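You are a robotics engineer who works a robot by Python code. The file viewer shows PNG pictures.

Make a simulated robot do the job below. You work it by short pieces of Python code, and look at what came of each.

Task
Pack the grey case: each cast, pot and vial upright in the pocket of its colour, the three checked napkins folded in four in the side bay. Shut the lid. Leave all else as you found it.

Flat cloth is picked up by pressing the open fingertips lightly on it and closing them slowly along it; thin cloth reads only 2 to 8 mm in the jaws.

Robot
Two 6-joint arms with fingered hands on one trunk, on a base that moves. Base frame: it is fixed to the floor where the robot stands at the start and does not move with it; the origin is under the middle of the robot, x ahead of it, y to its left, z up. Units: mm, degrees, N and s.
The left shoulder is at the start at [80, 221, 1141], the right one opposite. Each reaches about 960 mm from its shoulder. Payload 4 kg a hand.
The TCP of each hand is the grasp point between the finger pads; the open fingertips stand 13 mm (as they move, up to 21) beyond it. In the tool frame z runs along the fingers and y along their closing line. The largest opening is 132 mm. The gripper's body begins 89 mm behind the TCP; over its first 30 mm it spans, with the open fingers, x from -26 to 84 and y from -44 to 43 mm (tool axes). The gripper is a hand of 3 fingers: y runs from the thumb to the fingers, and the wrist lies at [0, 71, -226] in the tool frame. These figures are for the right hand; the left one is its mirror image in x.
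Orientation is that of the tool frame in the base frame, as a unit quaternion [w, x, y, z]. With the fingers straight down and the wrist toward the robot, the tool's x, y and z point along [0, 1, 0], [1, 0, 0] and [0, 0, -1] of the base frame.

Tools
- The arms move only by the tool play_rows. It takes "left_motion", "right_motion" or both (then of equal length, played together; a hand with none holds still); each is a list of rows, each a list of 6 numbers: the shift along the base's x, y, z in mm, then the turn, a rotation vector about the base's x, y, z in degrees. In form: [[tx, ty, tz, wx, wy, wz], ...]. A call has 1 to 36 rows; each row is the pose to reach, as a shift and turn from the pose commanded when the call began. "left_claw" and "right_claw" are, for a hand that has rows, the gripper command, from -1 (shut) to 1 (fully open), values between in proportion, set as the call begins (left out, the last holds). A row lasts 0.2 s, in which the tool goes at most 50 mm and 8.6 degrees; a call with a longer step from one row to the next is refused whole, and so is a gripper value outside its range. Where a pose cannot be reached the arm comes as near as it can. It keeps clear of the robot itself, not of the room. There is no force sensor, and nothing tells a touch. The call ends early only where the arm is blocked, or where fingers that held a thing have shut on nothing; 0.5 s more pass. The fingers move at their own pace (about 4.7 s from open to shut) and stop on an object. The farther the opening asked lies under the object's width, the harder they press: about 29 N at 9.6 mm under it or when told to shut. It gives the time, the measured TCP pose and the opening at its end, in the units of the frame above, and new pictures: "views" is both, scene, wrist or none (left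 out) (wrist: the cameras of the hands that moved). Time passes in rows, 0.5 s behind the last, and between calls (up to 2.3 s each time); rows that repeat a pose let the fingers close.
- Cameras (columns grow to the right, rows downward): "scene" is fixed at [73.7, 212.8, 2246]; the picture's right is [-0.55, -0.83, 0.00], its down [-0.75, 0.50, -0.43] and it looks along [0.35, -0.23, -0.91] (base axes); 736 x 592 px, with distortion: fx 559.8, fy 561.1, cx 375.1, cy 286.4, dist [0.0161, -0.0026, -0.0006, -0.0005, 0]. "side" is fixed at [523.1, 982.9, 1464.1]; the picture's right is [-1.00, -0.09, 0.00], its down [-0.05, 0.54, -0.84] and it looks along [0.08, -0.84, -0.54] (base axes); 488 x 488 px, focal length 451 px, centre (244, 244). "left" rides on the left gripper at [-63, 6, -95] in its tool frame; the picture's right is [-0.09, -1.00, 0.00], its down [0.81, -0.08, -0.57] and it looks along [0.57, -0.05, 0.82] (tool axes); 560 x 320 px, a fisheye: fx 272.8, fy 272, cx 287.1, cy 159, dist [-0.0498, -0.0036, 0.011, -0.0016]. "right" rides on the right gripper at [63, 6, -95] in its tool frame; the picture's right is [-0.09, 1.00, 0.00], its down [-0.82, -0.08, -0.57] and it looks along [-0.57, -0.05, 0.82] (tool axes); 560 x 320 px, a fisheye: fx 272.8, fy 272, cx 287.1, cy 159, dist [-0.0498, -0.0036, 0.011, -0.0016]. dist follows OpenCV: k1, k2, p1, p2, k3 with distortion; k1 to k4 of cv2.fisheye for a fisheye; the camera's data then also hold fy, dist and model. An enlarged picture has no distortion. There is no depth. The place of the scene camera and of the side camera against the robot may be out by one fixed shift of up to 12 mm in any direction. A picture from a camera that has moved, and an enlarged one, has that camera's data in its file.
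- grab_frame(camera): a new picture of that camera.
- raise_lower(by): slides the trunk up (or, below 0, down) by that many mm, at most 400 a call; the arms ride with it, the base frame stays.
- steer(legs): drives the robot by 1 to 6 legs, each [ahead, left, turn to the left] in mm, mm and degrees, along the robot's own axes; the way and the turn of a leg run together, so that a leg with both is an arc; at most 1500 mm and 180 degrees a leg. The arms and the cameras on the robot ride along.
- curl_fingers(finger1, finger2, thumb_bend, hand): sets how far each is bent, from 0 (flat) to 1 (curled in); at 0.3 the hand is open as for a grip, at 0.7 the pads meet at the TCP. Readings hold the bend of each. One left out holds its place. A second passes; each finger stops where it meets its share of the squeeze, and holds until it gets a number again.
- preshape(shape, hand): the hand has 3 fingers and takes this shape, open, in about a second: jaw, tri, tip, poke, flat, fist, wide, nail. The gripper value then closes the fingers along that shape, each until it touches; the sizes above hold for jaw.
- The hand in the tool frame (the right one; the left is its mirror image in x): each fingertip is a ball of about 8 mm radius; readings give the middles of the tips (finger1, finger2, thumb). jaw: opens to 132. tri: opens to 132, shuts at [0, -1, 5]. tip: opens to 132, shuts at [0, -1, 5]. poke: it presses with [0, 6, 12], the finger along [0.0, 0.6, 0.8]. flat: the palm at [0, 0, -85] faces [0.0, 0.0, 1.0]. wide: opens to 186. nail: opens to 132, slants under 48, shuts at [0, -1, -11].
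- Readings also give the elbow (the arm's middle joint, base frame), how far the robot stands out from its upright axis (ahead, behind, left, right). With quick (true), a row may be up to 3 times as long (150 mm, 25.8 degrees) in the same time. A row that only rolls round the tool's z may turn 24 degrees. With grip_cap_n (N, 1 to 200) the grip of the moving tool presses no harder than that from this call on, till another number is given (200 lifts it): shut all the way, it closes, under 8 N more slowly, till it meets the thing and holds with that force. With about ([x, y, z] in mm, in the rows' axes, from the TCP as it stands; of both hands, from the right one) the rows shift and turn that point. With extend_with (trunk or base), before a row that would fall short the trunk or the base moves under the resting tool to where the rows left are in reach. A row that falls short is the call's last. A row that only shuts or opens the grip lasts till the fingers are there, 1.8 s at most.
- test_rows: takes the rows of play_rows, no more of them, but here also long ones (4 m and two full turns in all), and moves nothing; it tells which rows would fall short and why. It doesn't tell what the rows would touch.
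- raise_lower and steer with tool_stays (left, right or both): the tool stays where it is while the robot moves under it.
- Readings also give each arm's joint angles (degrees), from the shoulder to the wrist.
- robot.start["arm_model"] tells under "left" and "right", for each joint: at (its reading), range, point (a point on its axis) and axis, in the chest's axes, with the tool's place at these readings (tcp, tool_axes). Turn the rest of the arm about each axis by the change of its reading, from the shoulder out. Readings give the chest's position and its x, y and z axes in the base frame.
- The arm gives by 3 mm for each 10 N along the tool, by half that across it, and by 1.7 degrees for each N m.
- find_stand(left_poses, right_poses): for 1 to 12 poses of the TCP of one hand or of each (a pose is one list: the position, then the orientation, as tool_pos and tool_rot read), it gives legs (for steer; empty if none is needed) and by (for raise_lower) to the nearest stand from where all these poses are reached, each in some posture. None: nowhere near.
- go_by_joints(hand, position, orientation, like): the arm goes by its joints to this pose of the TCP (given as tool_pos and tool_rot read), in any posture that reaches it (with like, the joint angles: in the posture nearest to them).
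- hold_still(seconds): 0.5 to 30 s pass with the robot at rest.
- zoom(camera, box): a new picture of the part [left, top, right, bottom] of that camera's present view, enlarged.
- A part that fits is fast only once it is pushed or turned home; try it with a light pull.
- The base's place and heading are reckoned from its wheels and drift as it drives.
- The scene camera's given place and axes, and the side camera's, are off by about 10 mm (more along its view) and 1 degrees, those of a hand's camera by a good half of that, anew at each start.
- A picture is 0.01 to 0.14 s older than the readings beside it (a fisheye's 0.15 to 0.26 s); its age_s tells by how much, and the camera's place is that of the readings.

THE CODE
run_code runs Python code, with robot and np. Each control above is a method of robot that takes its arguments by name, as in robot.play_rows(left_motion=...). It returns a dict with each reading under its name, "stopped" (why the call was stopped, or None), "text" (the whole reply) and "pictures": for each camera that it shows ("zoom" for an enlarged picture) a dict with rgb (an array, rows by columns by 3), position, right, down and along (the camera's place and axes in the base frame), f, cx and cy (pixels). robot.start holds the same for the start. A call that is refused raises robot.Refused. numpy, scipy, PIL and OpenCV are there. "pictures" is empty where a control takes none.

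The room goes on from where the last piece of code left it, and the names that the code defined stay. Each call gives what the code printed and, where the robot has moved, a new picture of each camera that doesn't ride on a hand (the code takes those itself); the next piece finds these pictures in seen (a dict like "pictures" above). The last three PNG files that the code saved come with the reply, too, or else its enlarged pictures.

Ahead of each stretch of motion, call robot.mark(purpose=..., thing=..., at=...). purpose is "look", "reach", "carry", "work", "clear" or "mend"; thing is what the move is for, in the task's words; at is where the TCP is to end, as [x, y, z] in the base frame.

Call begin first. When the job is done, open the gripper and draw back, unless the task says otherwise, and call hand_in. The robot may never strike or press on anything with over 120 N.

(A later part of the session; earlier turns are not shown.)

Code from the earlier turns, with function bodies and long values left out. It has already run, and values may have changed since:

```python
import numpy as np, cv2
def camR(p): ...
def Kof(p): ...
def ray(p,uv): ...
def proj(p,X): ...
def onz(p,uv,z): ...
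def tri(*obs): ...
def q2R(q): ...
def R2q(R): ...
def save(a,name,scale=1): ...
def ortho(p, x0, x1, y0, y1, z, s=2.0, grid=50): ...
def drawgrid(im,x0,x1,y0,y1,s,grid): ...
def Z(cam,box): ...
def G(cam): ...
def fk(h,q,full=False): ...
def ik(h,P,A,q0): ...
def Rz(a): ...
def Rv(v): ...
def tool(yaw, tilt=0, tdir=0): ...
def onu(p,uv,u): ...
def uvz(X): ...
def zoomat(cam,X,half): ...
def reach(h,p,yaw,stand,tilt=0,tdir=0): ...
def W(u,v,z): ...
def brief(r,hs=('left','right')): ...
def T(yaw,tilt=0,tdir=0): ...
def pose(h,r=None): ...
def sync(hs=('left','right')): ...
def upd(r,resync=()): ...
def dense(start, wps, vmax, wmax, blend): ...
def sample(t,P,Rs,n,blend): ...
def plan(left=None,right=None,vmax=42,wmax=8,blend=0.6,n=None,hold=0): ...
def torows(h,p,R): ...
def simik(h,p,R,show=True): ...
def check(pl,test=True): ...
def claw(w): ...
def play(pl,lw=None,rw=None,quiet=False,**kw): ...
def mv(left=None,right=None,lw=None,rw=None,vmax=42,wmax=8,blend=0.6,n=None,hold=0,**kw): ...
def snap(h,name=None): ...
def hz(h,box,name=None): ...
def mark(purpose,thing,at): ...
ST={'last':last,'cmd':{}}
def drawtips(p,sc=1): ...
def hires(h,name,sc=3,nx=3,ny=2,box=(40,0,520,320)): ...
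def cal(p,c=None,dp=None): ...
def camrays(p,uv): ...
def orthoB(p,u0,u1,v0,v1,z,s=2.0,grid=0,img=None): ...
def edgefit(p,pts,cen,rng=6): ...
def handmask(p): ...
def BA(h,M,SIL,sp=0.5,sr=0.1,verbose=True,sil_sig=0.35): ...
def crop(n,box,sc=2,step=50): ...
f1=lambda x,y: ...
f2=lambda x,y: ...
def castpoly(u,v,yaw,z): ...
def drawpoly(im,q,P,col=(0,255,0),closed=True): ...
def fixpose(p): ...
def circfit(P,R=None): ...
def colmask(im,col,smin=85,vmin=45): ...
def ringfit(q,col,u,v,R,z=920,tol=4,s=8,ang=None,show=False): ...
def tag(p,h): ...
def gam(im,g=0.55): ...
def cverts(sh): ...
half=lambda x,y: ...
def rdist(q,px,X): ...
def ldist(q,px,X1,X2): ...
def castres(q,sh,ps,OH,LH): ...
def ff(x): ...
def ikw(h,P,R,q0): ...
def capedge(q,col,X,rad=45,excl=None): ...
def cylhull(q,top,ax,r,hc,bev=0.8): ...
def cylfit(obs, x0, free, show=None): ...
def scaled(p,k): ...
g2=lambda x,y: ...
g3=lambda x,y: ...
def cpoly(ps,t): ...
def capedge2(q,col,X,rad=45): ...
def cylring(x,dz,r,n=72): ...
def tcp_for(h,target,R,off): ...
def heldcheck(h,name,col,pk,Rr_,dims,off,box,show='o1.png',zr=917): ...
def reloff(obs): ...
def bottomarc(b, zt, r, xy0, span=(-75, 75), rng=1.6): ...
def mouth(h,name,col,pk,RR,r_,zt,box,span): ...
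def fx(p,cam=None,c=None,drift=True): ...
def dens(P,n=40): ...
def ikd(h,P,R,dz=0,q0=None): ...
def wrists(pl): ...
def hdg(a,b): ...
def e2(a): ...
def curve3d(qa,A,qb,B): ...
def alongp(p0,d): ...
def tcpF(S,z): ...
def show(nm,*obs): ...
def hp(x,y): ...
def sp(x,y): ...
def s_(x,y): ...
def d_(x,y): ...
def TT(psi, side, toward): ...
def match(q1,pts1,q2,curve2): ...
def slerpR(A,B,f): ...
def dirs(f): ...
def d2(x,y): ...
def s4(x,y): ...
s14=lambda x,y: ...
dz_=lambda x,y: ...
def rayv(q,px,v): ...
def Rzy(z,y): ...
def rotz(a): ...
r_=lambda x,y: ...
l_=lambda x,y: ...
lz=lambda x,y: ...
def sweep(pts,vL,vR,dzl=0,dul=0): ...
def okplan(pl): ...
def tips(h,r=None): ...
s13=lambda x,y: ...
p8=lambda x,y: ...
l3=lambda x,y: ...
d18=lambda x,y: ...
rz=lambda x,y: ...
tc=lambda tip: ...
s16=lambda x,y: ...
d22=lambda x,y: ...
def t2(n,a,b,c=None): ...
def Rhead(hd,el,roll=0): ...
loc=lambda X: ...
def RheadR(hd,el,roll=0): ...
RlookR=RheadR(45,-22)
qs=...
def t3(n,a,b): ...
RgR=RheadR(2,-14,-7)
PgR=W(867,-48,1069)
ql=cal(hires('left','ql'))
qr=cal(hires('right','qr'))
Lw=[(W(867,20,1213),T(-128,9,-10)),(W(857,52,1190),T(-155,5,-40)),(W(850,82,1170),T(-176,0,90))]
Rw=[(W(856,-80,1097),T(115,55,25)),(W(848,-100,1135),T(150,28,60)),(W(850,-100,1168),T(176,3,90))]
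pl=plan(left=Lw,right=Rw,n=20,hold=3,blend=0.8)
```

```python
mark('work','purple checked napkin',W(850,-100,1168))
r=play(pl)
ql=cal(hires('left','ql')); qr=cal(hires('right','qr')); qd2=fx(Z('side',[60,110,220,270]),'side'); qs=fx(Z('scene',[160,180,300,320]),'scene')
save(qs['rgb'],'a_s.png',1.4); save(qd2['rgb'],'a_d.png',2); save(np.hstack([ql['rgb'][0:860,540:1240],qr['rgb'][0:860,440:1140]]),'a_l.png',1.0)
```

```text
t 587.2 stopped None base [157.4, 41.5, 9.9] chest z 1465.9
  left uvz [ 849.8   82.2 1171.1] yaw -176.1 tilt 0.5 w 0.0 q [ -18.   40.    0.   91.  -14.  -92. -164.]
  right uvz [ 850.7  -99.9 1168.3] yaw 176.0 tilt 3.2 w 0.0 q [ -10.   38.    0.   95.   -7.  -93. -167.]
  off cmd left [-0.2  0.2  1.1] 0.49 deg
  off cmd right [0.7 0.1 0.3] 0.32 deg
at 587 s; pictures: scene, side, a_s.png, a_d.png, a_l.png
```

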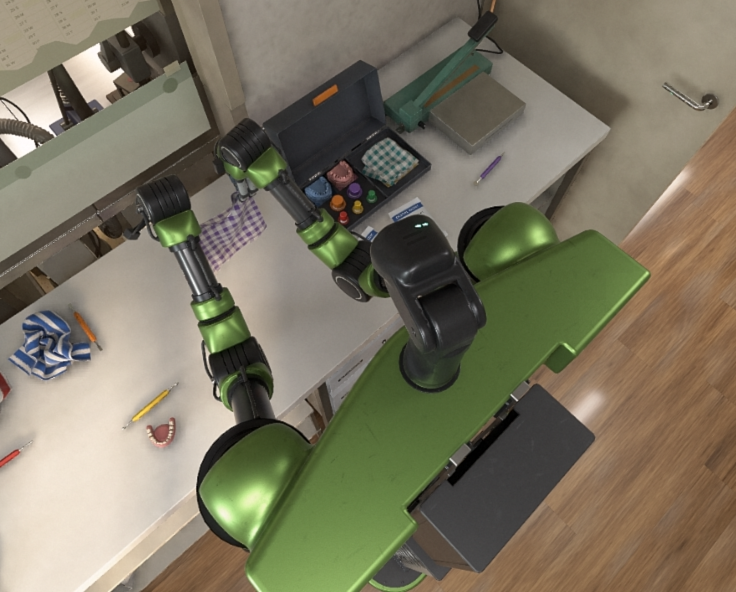

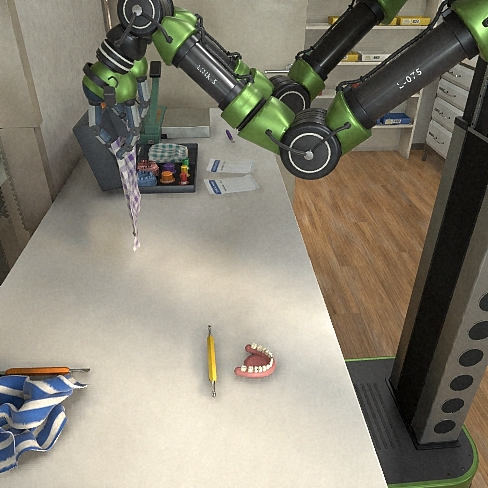

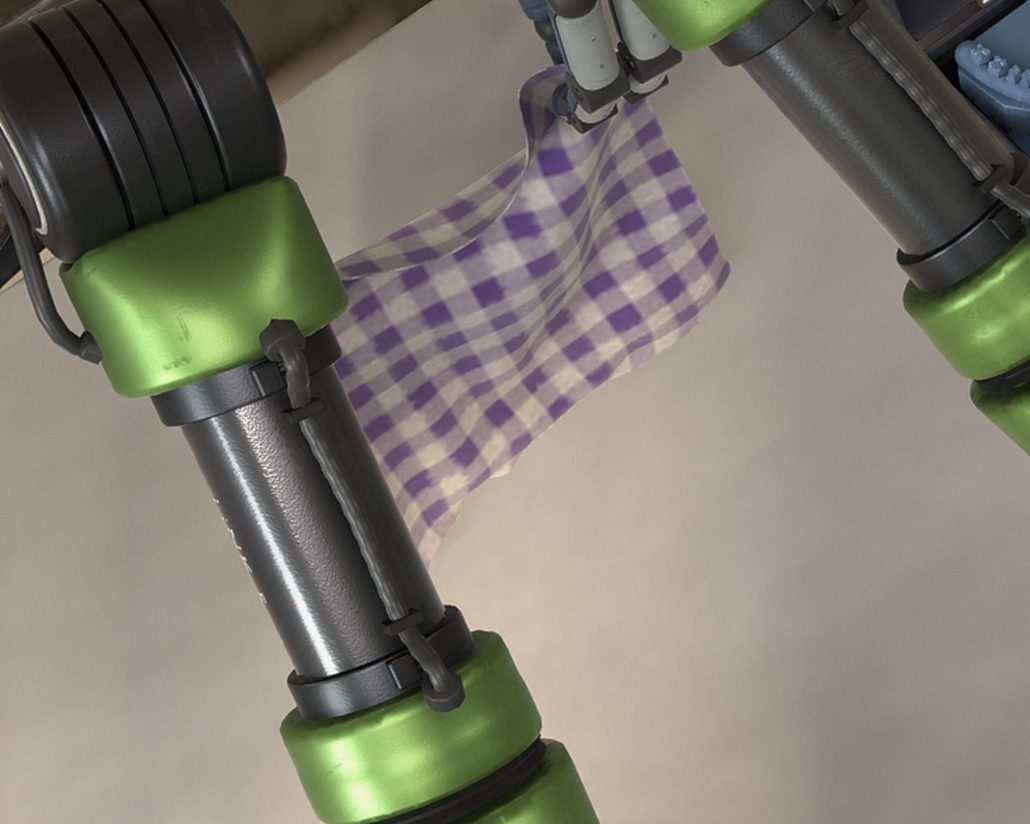

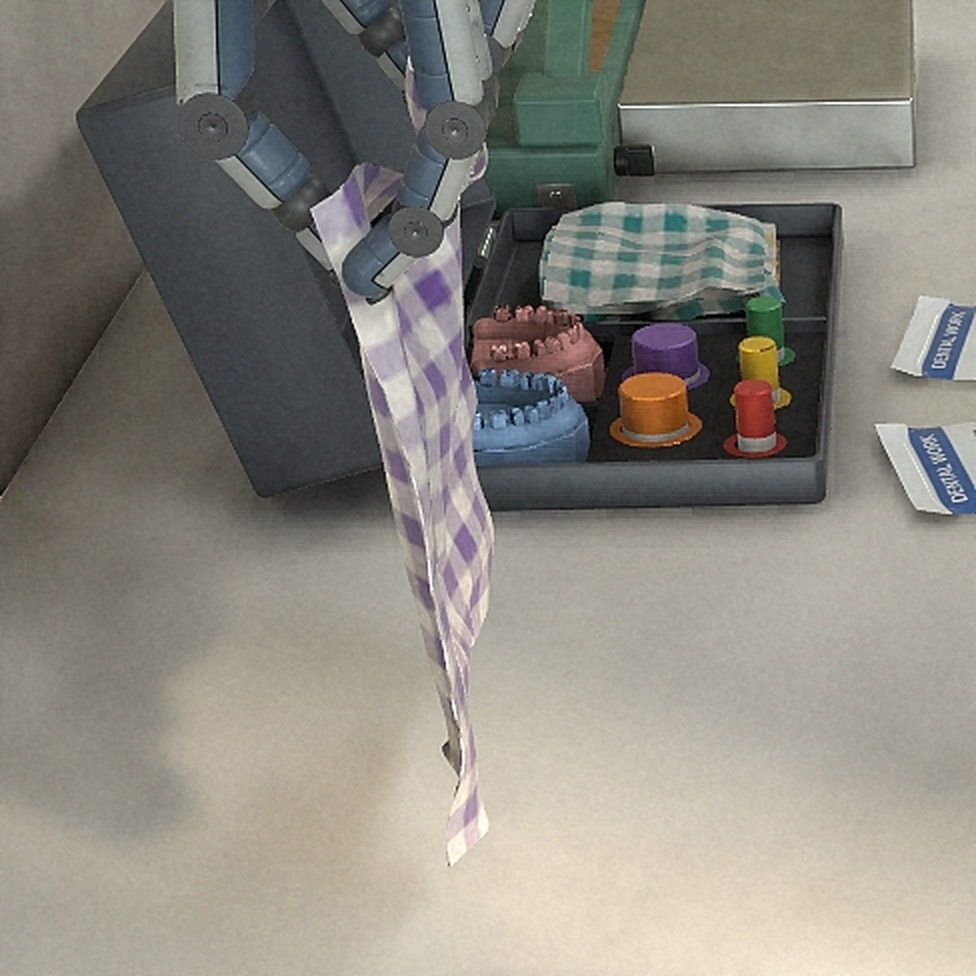

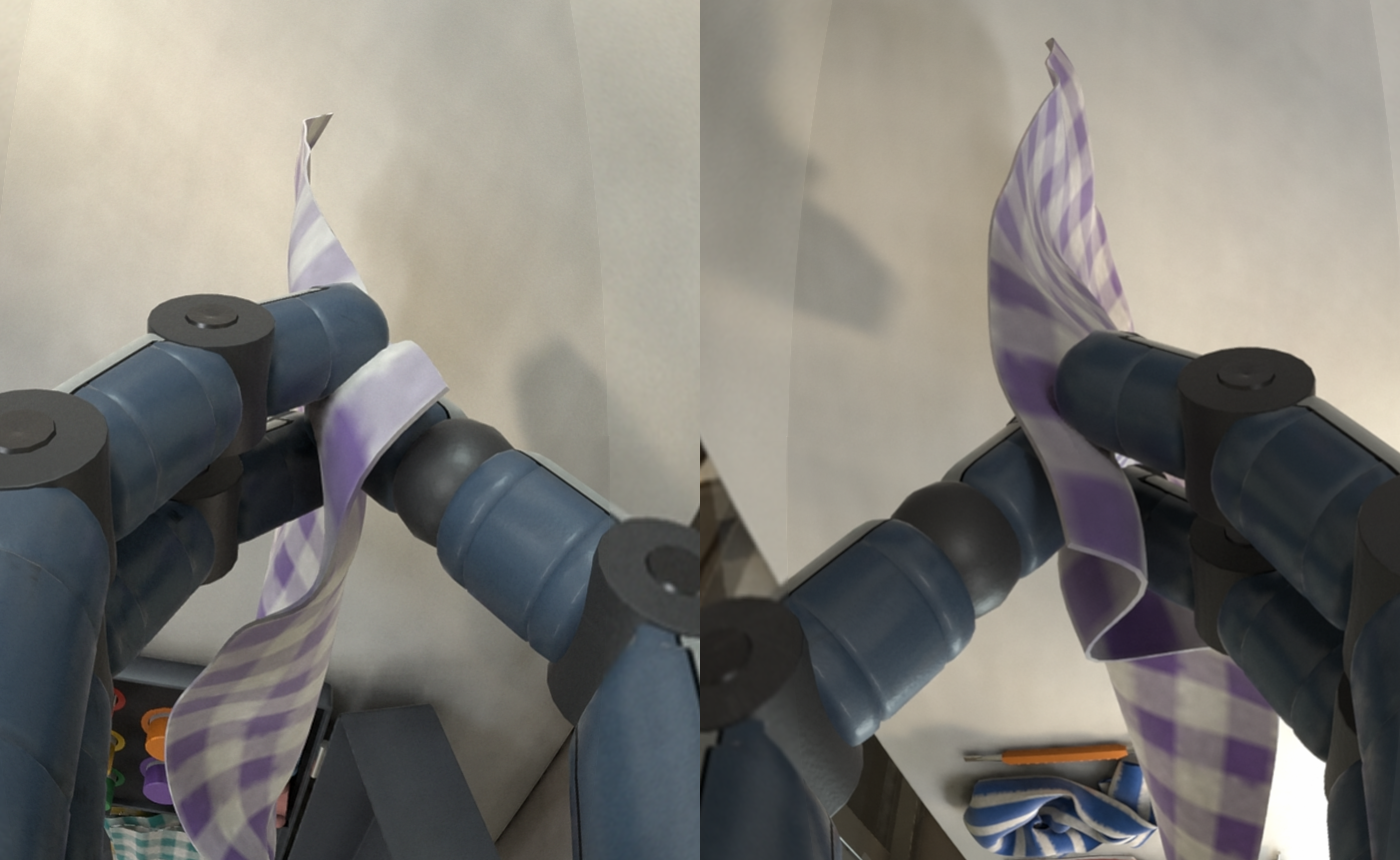

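```python
X,res=tri((ql,(540+333,113)),(qd2,d_(450,866))); print('W',np.round(uvz(X),1),np.round(res,1))
for a in [(1050,38),(1046,48),(1058,50),(1048,70)]:
    X,res=tri((qr,(440+a[0]-700,a[1])),(qs,s14(730,270))); print('P1',a,np.round(uvz(X),1),np.round(res,1))
qs2=fx(Z('scene',[225,205,285,255]),'scene'); save(qs2['rgb'],'a_s.png',1.4); save(qr['rgb'][0:260,680:940],'a_r.png',3.5)
```

```text
W [850.2  92.5 950.5] [1.4 1.4]
P1 (1050, 38) [ 863.2 -139.5  962. ] [1.7 1.7]
P1 (1046, 48) [ 864.  -137.8  963.2] [3.7 3.7]
P1 (1058, 50) [ 859.8 -136.5  969.6] [3.2 3.2]
P1 (1048, 70) [ 861.7 -133.2  971.7] [7.2 7.2]
at 587 s; pictures: a_s.png, a_r.png
```

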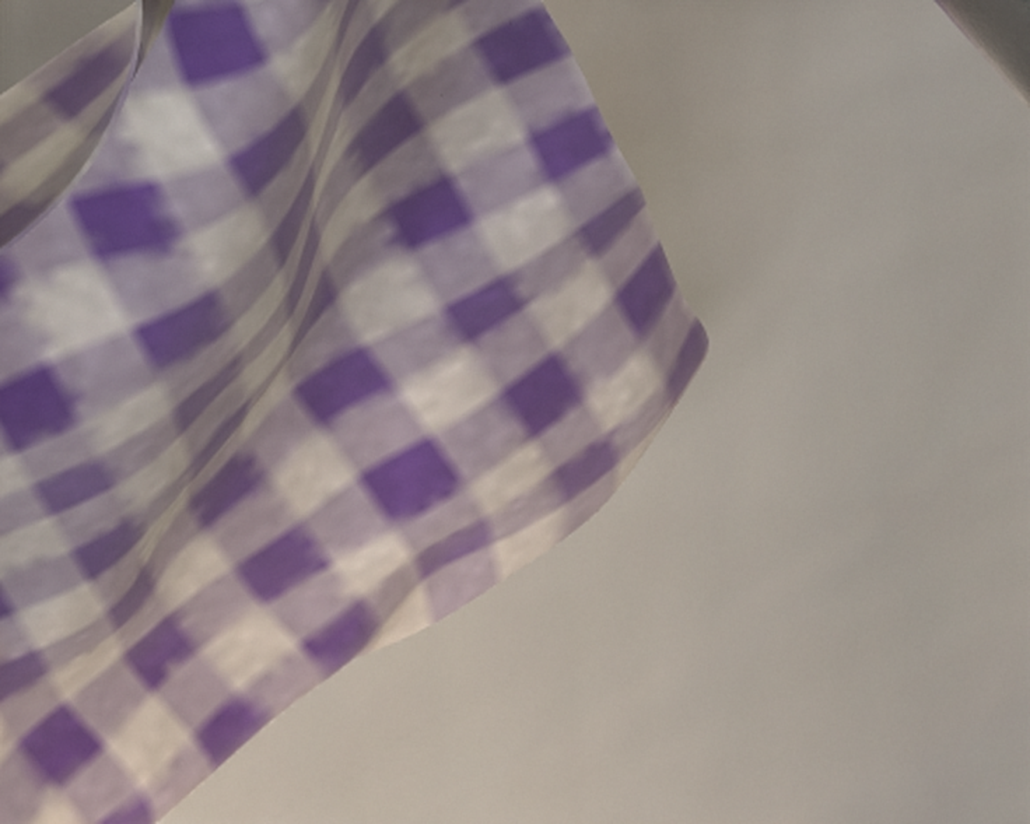

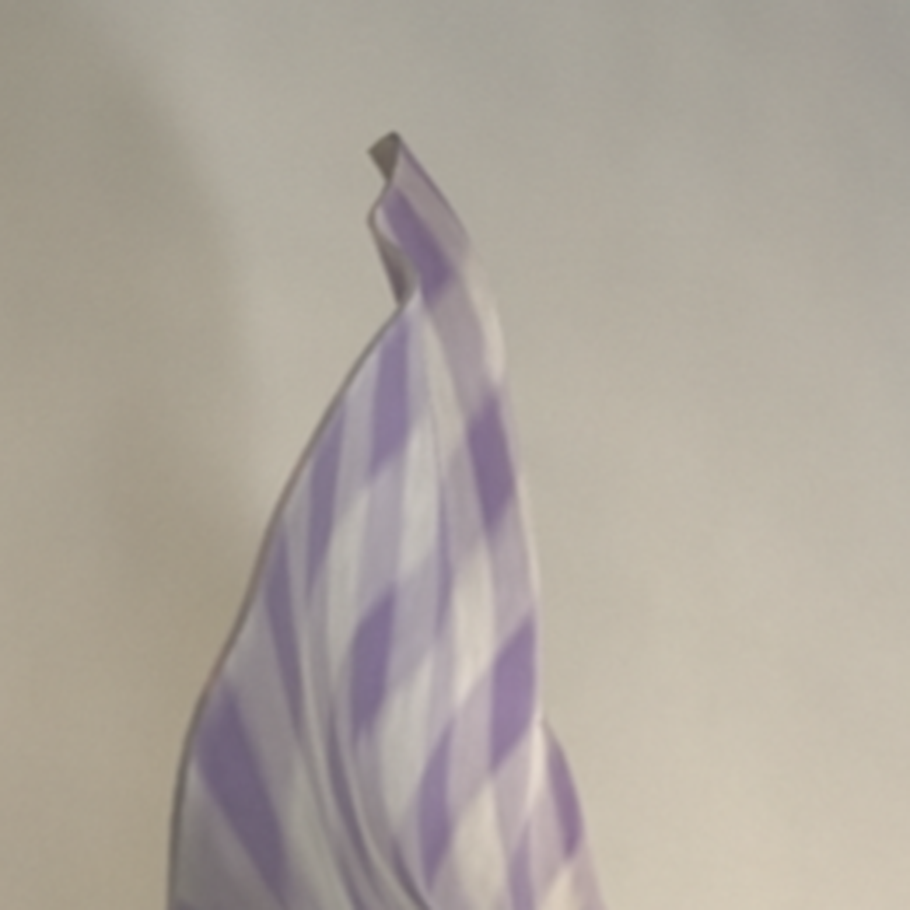

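```python
L,R_=sweep([(862,1136,0),(843,1119,0),(813,1106,0),(754,1075,0),(706,1028,0),(683,992,0)],90,-105)
pl=plan(left=L,right=R_,vmax=22,hold=1)
if okplan(pl):
    mark('work','purple checked napkin',R_[-1][0])
    r=play(pl)
    qd2=fx(Z('side',[90,160,230,300]),'side'); qs=fx(Z('scene',[170,205,310,345]),'scene'); ql=cal(hires('left','ql')); qr=cal(hires('right','qr'))
    save(qs['rgb'],'a_s.png',1.4); save(qd2['rgb'],'a_d.png',2); save(np.vstack([ql['rgb'][0:700],qr['rgb'][0:700]]),'a_l.png',0.8)
```

```text
left rows 14 maxerr 0 at 8 min [ -23.    6.    0.   88.  -17.  -89. -164.] max [ -17.   39.    0.  111.  -13.  -80. -156.] end [ -23.    6.    0.  111.  -17.  -80. -156.]
right rows 14 maxerr 0 at 9 min [ -15.    3.    0.   92.  -13.  -90. -168.] max [ -10.   37.    0.  115.   -8.  -80. -162.] end [ -15.    3.    0.  115.  -13.  -80. -162.]
every row is in reach
t 590.8 stopped None base [157.4, 41.5, 9.9] chest z 1465.9
  left uvz [682.7  89.7 993.3] yaw -176.1 tilt 0.5 w 0.0 q [ -24.    6.    0.  112.  -17.  -80. -156.]
  right uvz [ 683.7 -105.5  992.1] yaw 176.1 tilt 0.3 w 0.0 q [ -15.    3.    0.  115.  -12.  -80. -162.]
  off cmd left [-0.3 -0.3  1.3] 0.49 deg
  off cmd right [ 0.7 -0.5  0.1] 0.27 deg
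at 591 s; pictures: scene, side, a_s.png, a_d.png, a_l.png
```

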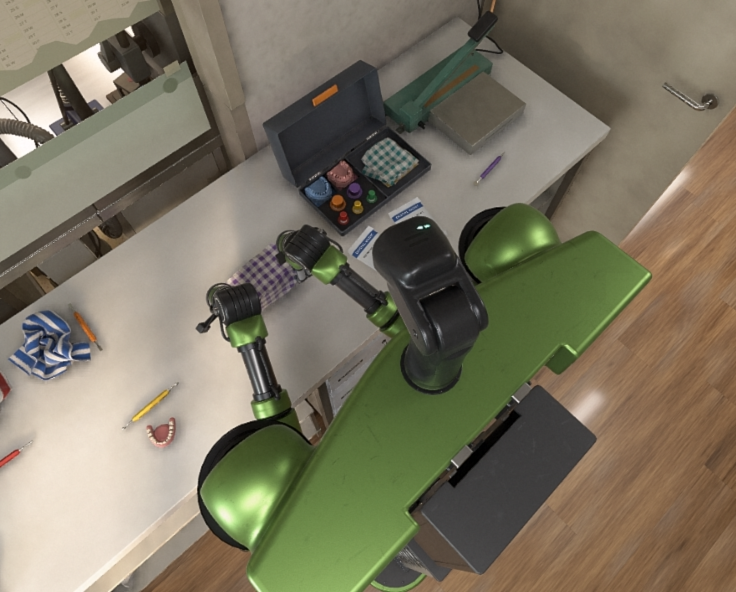

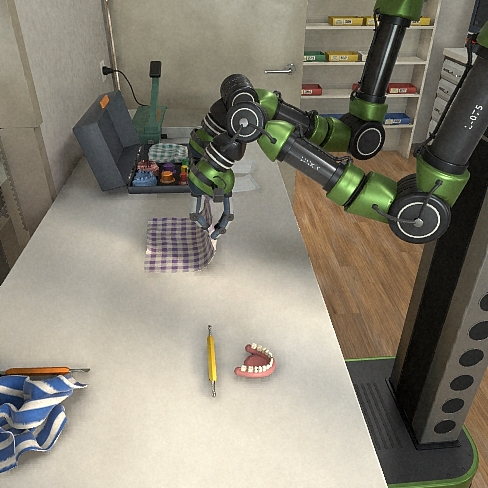

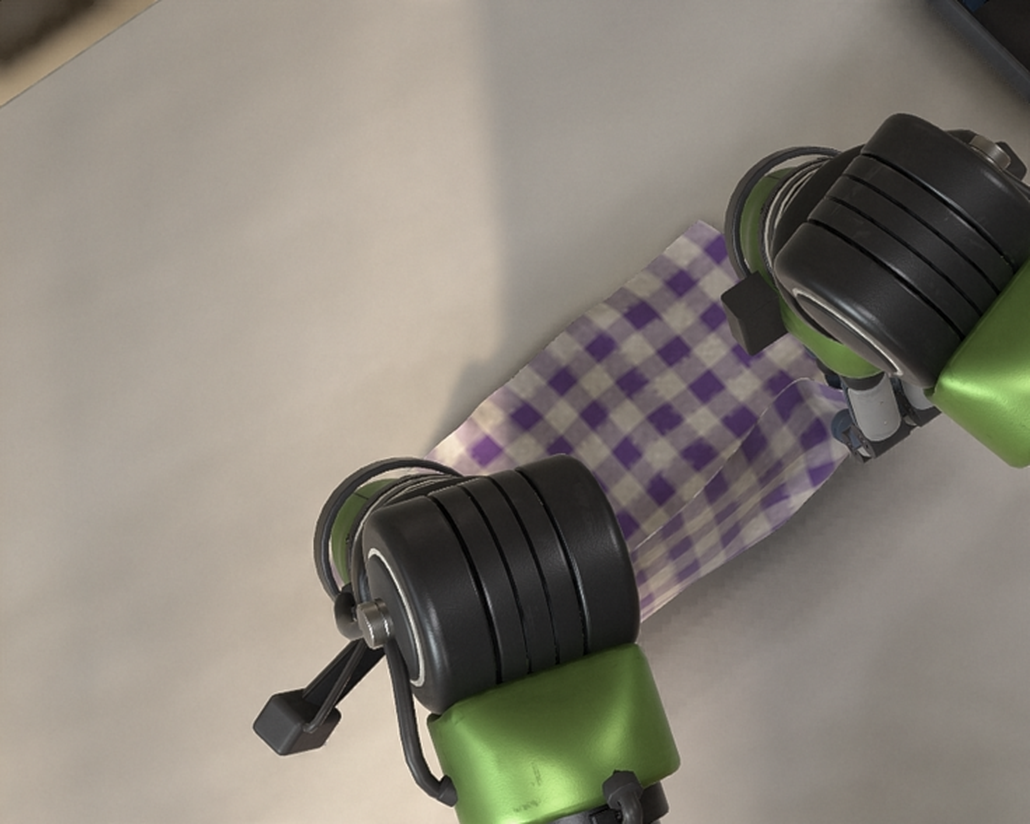

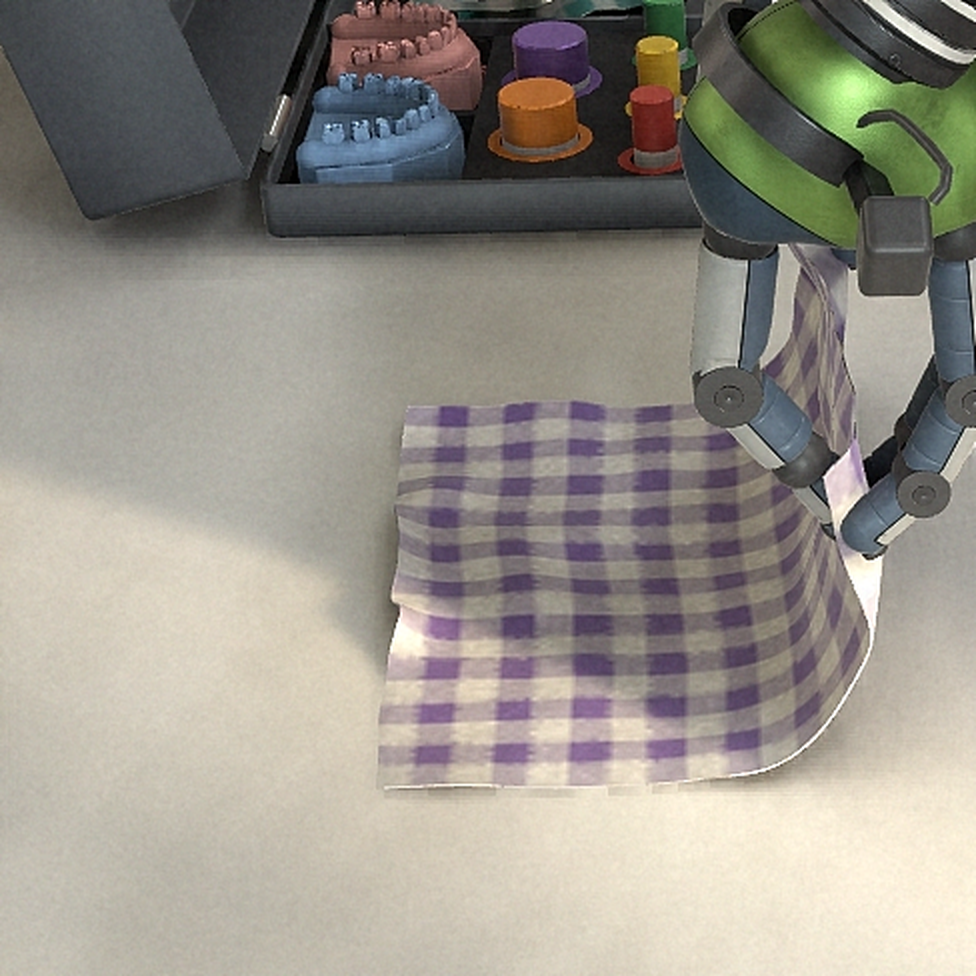

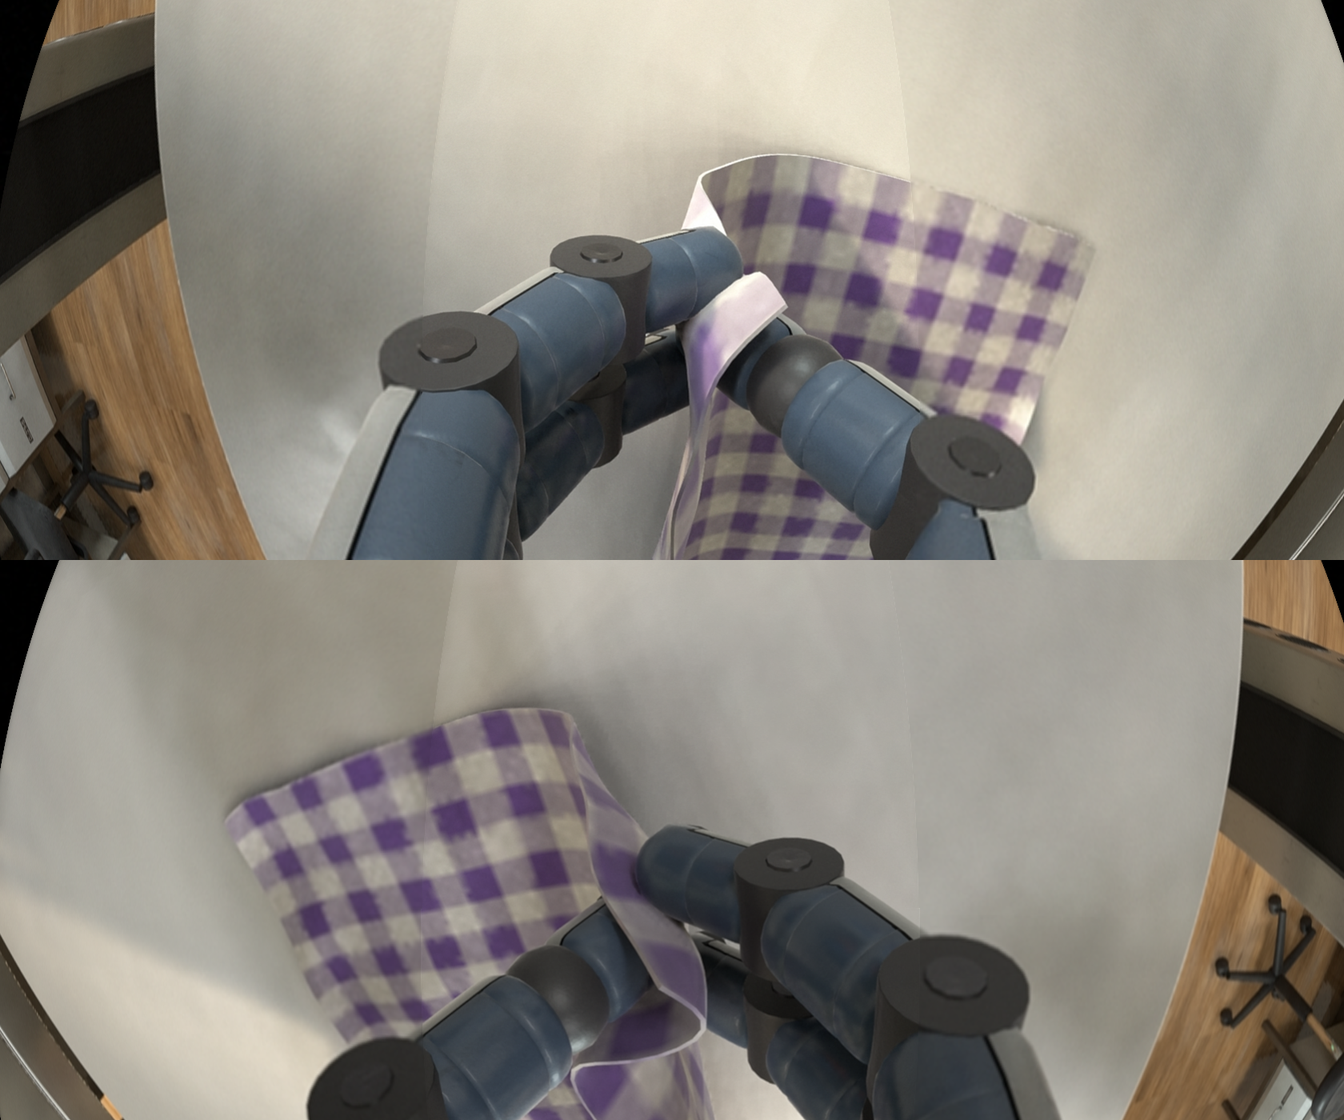

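```python
zt=902
print('P1',uvz(onz(qs,s14(697,220),904)),uvz(onz(qd2,d_(406,406),904)),uvz(onz(qr,p8(224,262),904)))
X,res=tri((qs,s14(697,220)),(qd2,d_(406,406)),(qr,p8(224,262))); print(uvz(X),res)
print('W',uvz(onz(qd2,d_(377,789),zt)),uvz(onz(ql,p8(1094,246),zt)))
print('R edge',[np.round(uvz(onz(qr,p8(*p),zt))) for p in [(330,206),(430,168),(500,150)]])
print('L edge',[np.round(uvz(onz(ql,p8(*p),zt))) for p in [(1000,207),(900,178),(820,160)]],[np.round(uvz(onz(qd2,d_(*p),zt))) for p in [(500,786),(650,782)]])
```

```text
P1 [ 847.1 -132.   904. ] [ 846.8 -137.2  904. ] [ 848.6 -128.3  904. ]
[ 845.1 -130.1  907.9] [0.9660886884568571, 0.5565482172261484, 0.9194504070376549]
W [832.1 102.3 902. ] [831.3 104.1 902. ]
R edge [array([ 793., -133.,  902.]), array([ 754., -135.,  902.]), array([ 730., -134.,  902.])]
L edge [array([785., 107., 902.]), array([746., 107., 902.]), array([719., 106., 902.])] [array([795., 104., 902.]), array([749., 105., 902.])]
at 591 s; pictures: none, as the robot has not moved
```

```python
RLf=T(-178,14,180); RRf=T(179,12,180)
c0,c1=ST['cmd']['left'][1],ST['cmd']['right'][1]
L=[(W(714,88,994),slerpR(c0,RLf,0.35)),(W(754,86,973),slerpR(c0,RLf,0.75)),(W(788,84,940),RLf)]
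R_=[(W(722,-107,996),slerpR(c1,RRf,0.35)),(W(766,-109,975),slerpR(c1,RRf,0.75)),(W(802,-110,940),RRf)]
pl=plan(left=L,right=R_,vmax=20,hold=1)
if okplan(pl):
    r=play(pl)
    qd2=fx(Z('side',[110,180,220,290]),'side'); ql=cal(hires('left','ql')); qr=cal(hires('right','qr'))
    save(qd2['rgb'],'a_d.png',2); save(np.vstack([ql['rgb'][0:700],qr['rgb'][0:700]]),'a_l.png',0.8)
```

```text
left rows 8 maxerr 0 at 6 min [ -22.   10.    0.   72.  -15.  -83. -161.] max [ -17.   28.    0.  106.   -9.  -76. -158.] end [ -17.   28.    0.   72.   -9.  -76. -161.]
right rows 8 maxerr 0 at 6 min [ -14.    7.    0.   76.  -11.  -82. -169.] max [  -9.   26.    0.  110.   -6.  -74. -164.] end [  -9.   26.    0.   76.   -6.  -74. -169.]
every row is in reach
t 593.3 stopped None base [157.4, 41.5, 9.9] chest z 1465.9
  left uvz [787.6  83.8 941.7] yaw -177.7 tilt 13.7 w 0.0 q [ -17.   27.    0.   74.   -9.  -76. -161.]
  right uvz [ 802.  -110.1  940.7] yaw 178.9 tilt 12.1 w 0.0 q [ -10.   25.    0.   77.   -6.  -75. -169.]
  off cmd left [-0.4 -0.2  1.7] 0.44 deg
  off cmd right [-0.  -0.1  0.7] 0.14 deg
at 593 s; pictures: scene, side, a_d.png, a_l.png
```

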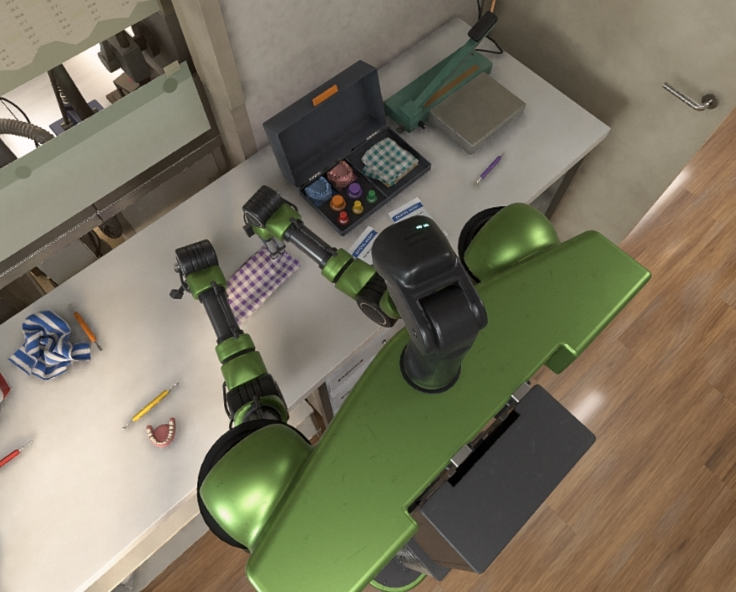

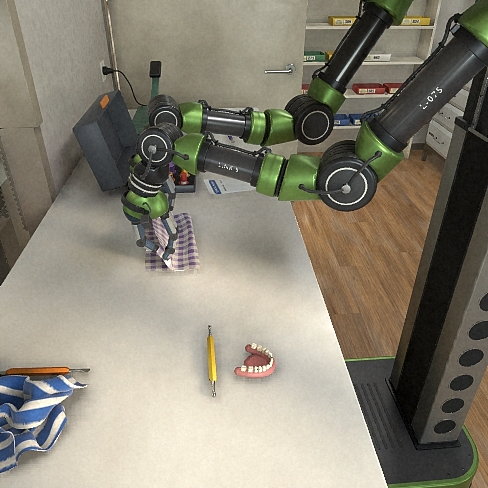

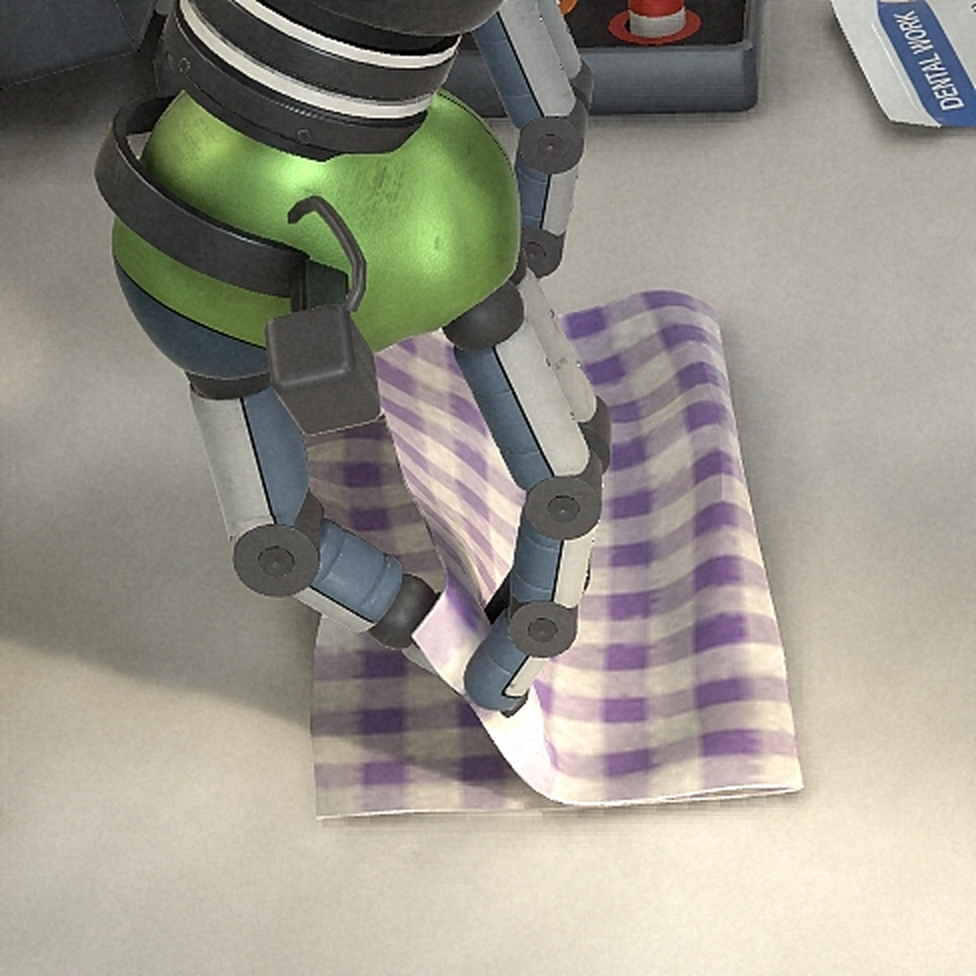

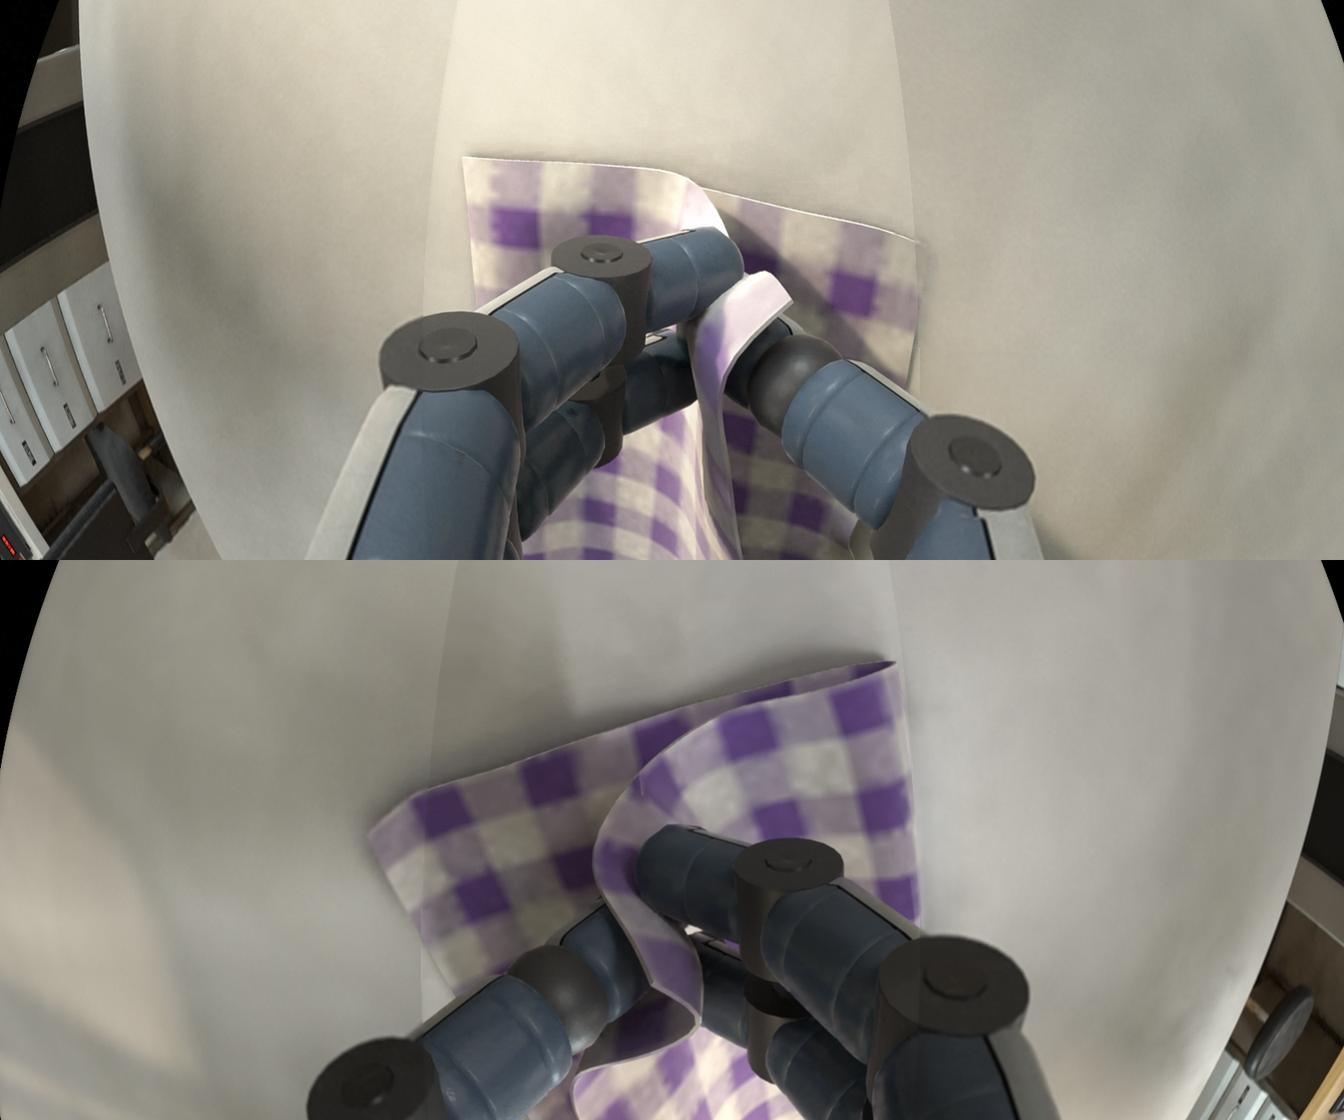

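```python
print('L fold',np.round(uvz(onz(ql,p8(462,156),903)),1),'W',np.round(uvz(onz(ql,p8(922,243),902)),1))
print('R fold',np.round(uvz(onz(qr,p8(897,101),904)),1),'P1',np.round(uvz(onz(qr,p8(366,275),906)),1))
print([np.round(uvz(onz(qd2,d_(*p),903)),1) for p in [(802,790),(317,818),(718,320),(760,560)]])
```

```text
L fold [713.   97.3 903. ] W [827.5  99.9 902. ]
R fold [ 739.  -146.3  904. ] P1 [ 858.5 -131.1  906. ]
[array([712.2,  98.1, 903. ]), array([828.7, 100.4, 903. ]), array([ 737.4, -141.8,  903. ]), array([723.6,  -8.1, 903. ])]
at 593 s; pictures: none, as the robot has not moved
```

```python
RLf=T(-175,14,185); RRf=T(179.5,12,182); nn=np.array([0.994,0.108,0])
pL=np.array([799,83,921.]); pR=np.array([820,-112.5,921.])
r=mv(left=[(W(*pL),RLf)],right=[(W(*pR),RRf)],n=2)
r=mv(left=[(W(*pL),RLf)],right=[(W(*pR),RRf)],n=1,hold=1,lw=20,rw=20)
mark('clear','purple checked napkin',W(850,-109,1010))
pl=plan(left=[(W(*(pL+42*nn+[0,0,0])),RLf,14),(W(*(pL+54*nn+[0,0,24])),RLf),(W(835,150,1020),T(-168,6,178))],right=[(W(*(pR+42*nn+[0,0,1])),RRf,14),(W(*(pR+54*nn+[0,0,24])),RRf),(W(850,-110,1020),T(160,6,178))],blend=0.4)
if okplan(pl):
    r=play(pl)
    qd2=fx(Z('side',[110,180,220,290]),'side'); ql=cal(hires('left','ql')); qr=cal(hires('right','qr')); qs=fx(Z('scene',[190,225,310,345]),'scene')
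    save(qd2['rgb'],'a_d.png',2); save(np.vstack([ql['rgb'][0:800],qr['rgb'][0:800]]),'a_l.png',0.75); save(qs['rgb'],'a_s.png',1.4)
```

```text
t 595.2 stopped None base [157.4, 41.5, 9.9] chest z 1465.9
  left uvz [799.6  82.6 921.3] yaw -175.4 tilt 13.8 w 0.0 q [ -17.   29.    0.   67.  -10.  -72. -158.]
  right uvz [ 821.8 -112.9  921.4] yaw 179.4 tilt 12.2 w 0.0 q [  -9.   29.    0.   68.   -5.  -70. -170.]
  off cmd left [ 0.6 -0.4  0.3] 0.39 deg
  off cmd right [ 1.8 -0.4  0.4] 0.41 deg
t 596.4 stopped None base [157.4, 41.5, 9.9] chest z 1465.9
  left uvz [799.8  83.  921.5] yaw -175.4 tilt 13.8 w 21.0 q [ -17.   29.    0.   67.  -10.  -72. -158.]
  right uvz [ 821.8 -113.   921.2] yaw 179.4 tilt 12.2 w 20.3 q [  -9.   28.    0.   68.   -5.  -70. -170.]
  off cmd left [ 0.8 -0.   0.5] 0.39 deg
  off cmd right [ 1.8 -0.5  0.2] 0.30 deg
left rows 7 maxerr 0 at 4 min [ -16.   30.    0.   54.  -14.  -80. -159.] max [ -11.   38.    0.   81.   -9.  -67. -158.] end [ -11.   30.    0.   81.  -14.  -80. -159.]
right rows 7 maxerr 0 at 4 min [ -11.   31.    0.   56.  -19.  -81. -169.] max [  -9.   38.    0.   77.   -6.  -65. -151.] end [ -11.   33.    0.   77.  -19.  -81. -151.]
every row is in reach
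t 599.1 stopped None base [157.4, 41.5, 9.9] chest z 1465.9
  left uvz [ 835.1  149.4 1020.8] yaw -168.1 tilt 5.7 w 20.6 q [ -12.   30.    0.   82.  -14.  -80. -159.]
  right uvz [ 850.8 -110.2 1020.2] yaw 160.0 tilt 6.1 w 20.2 q [ -11.   33.    0.   78.  -19.  -81. -151.]
  off cmd left [ 0.1 -0.6  0.8] 0.45 deg
  off cmd right [ 0.8 -0.2  0.2] 0.25 deg
at 599 s; pictures: scene, side, a_d.png, a_l.png, a_s.png
```

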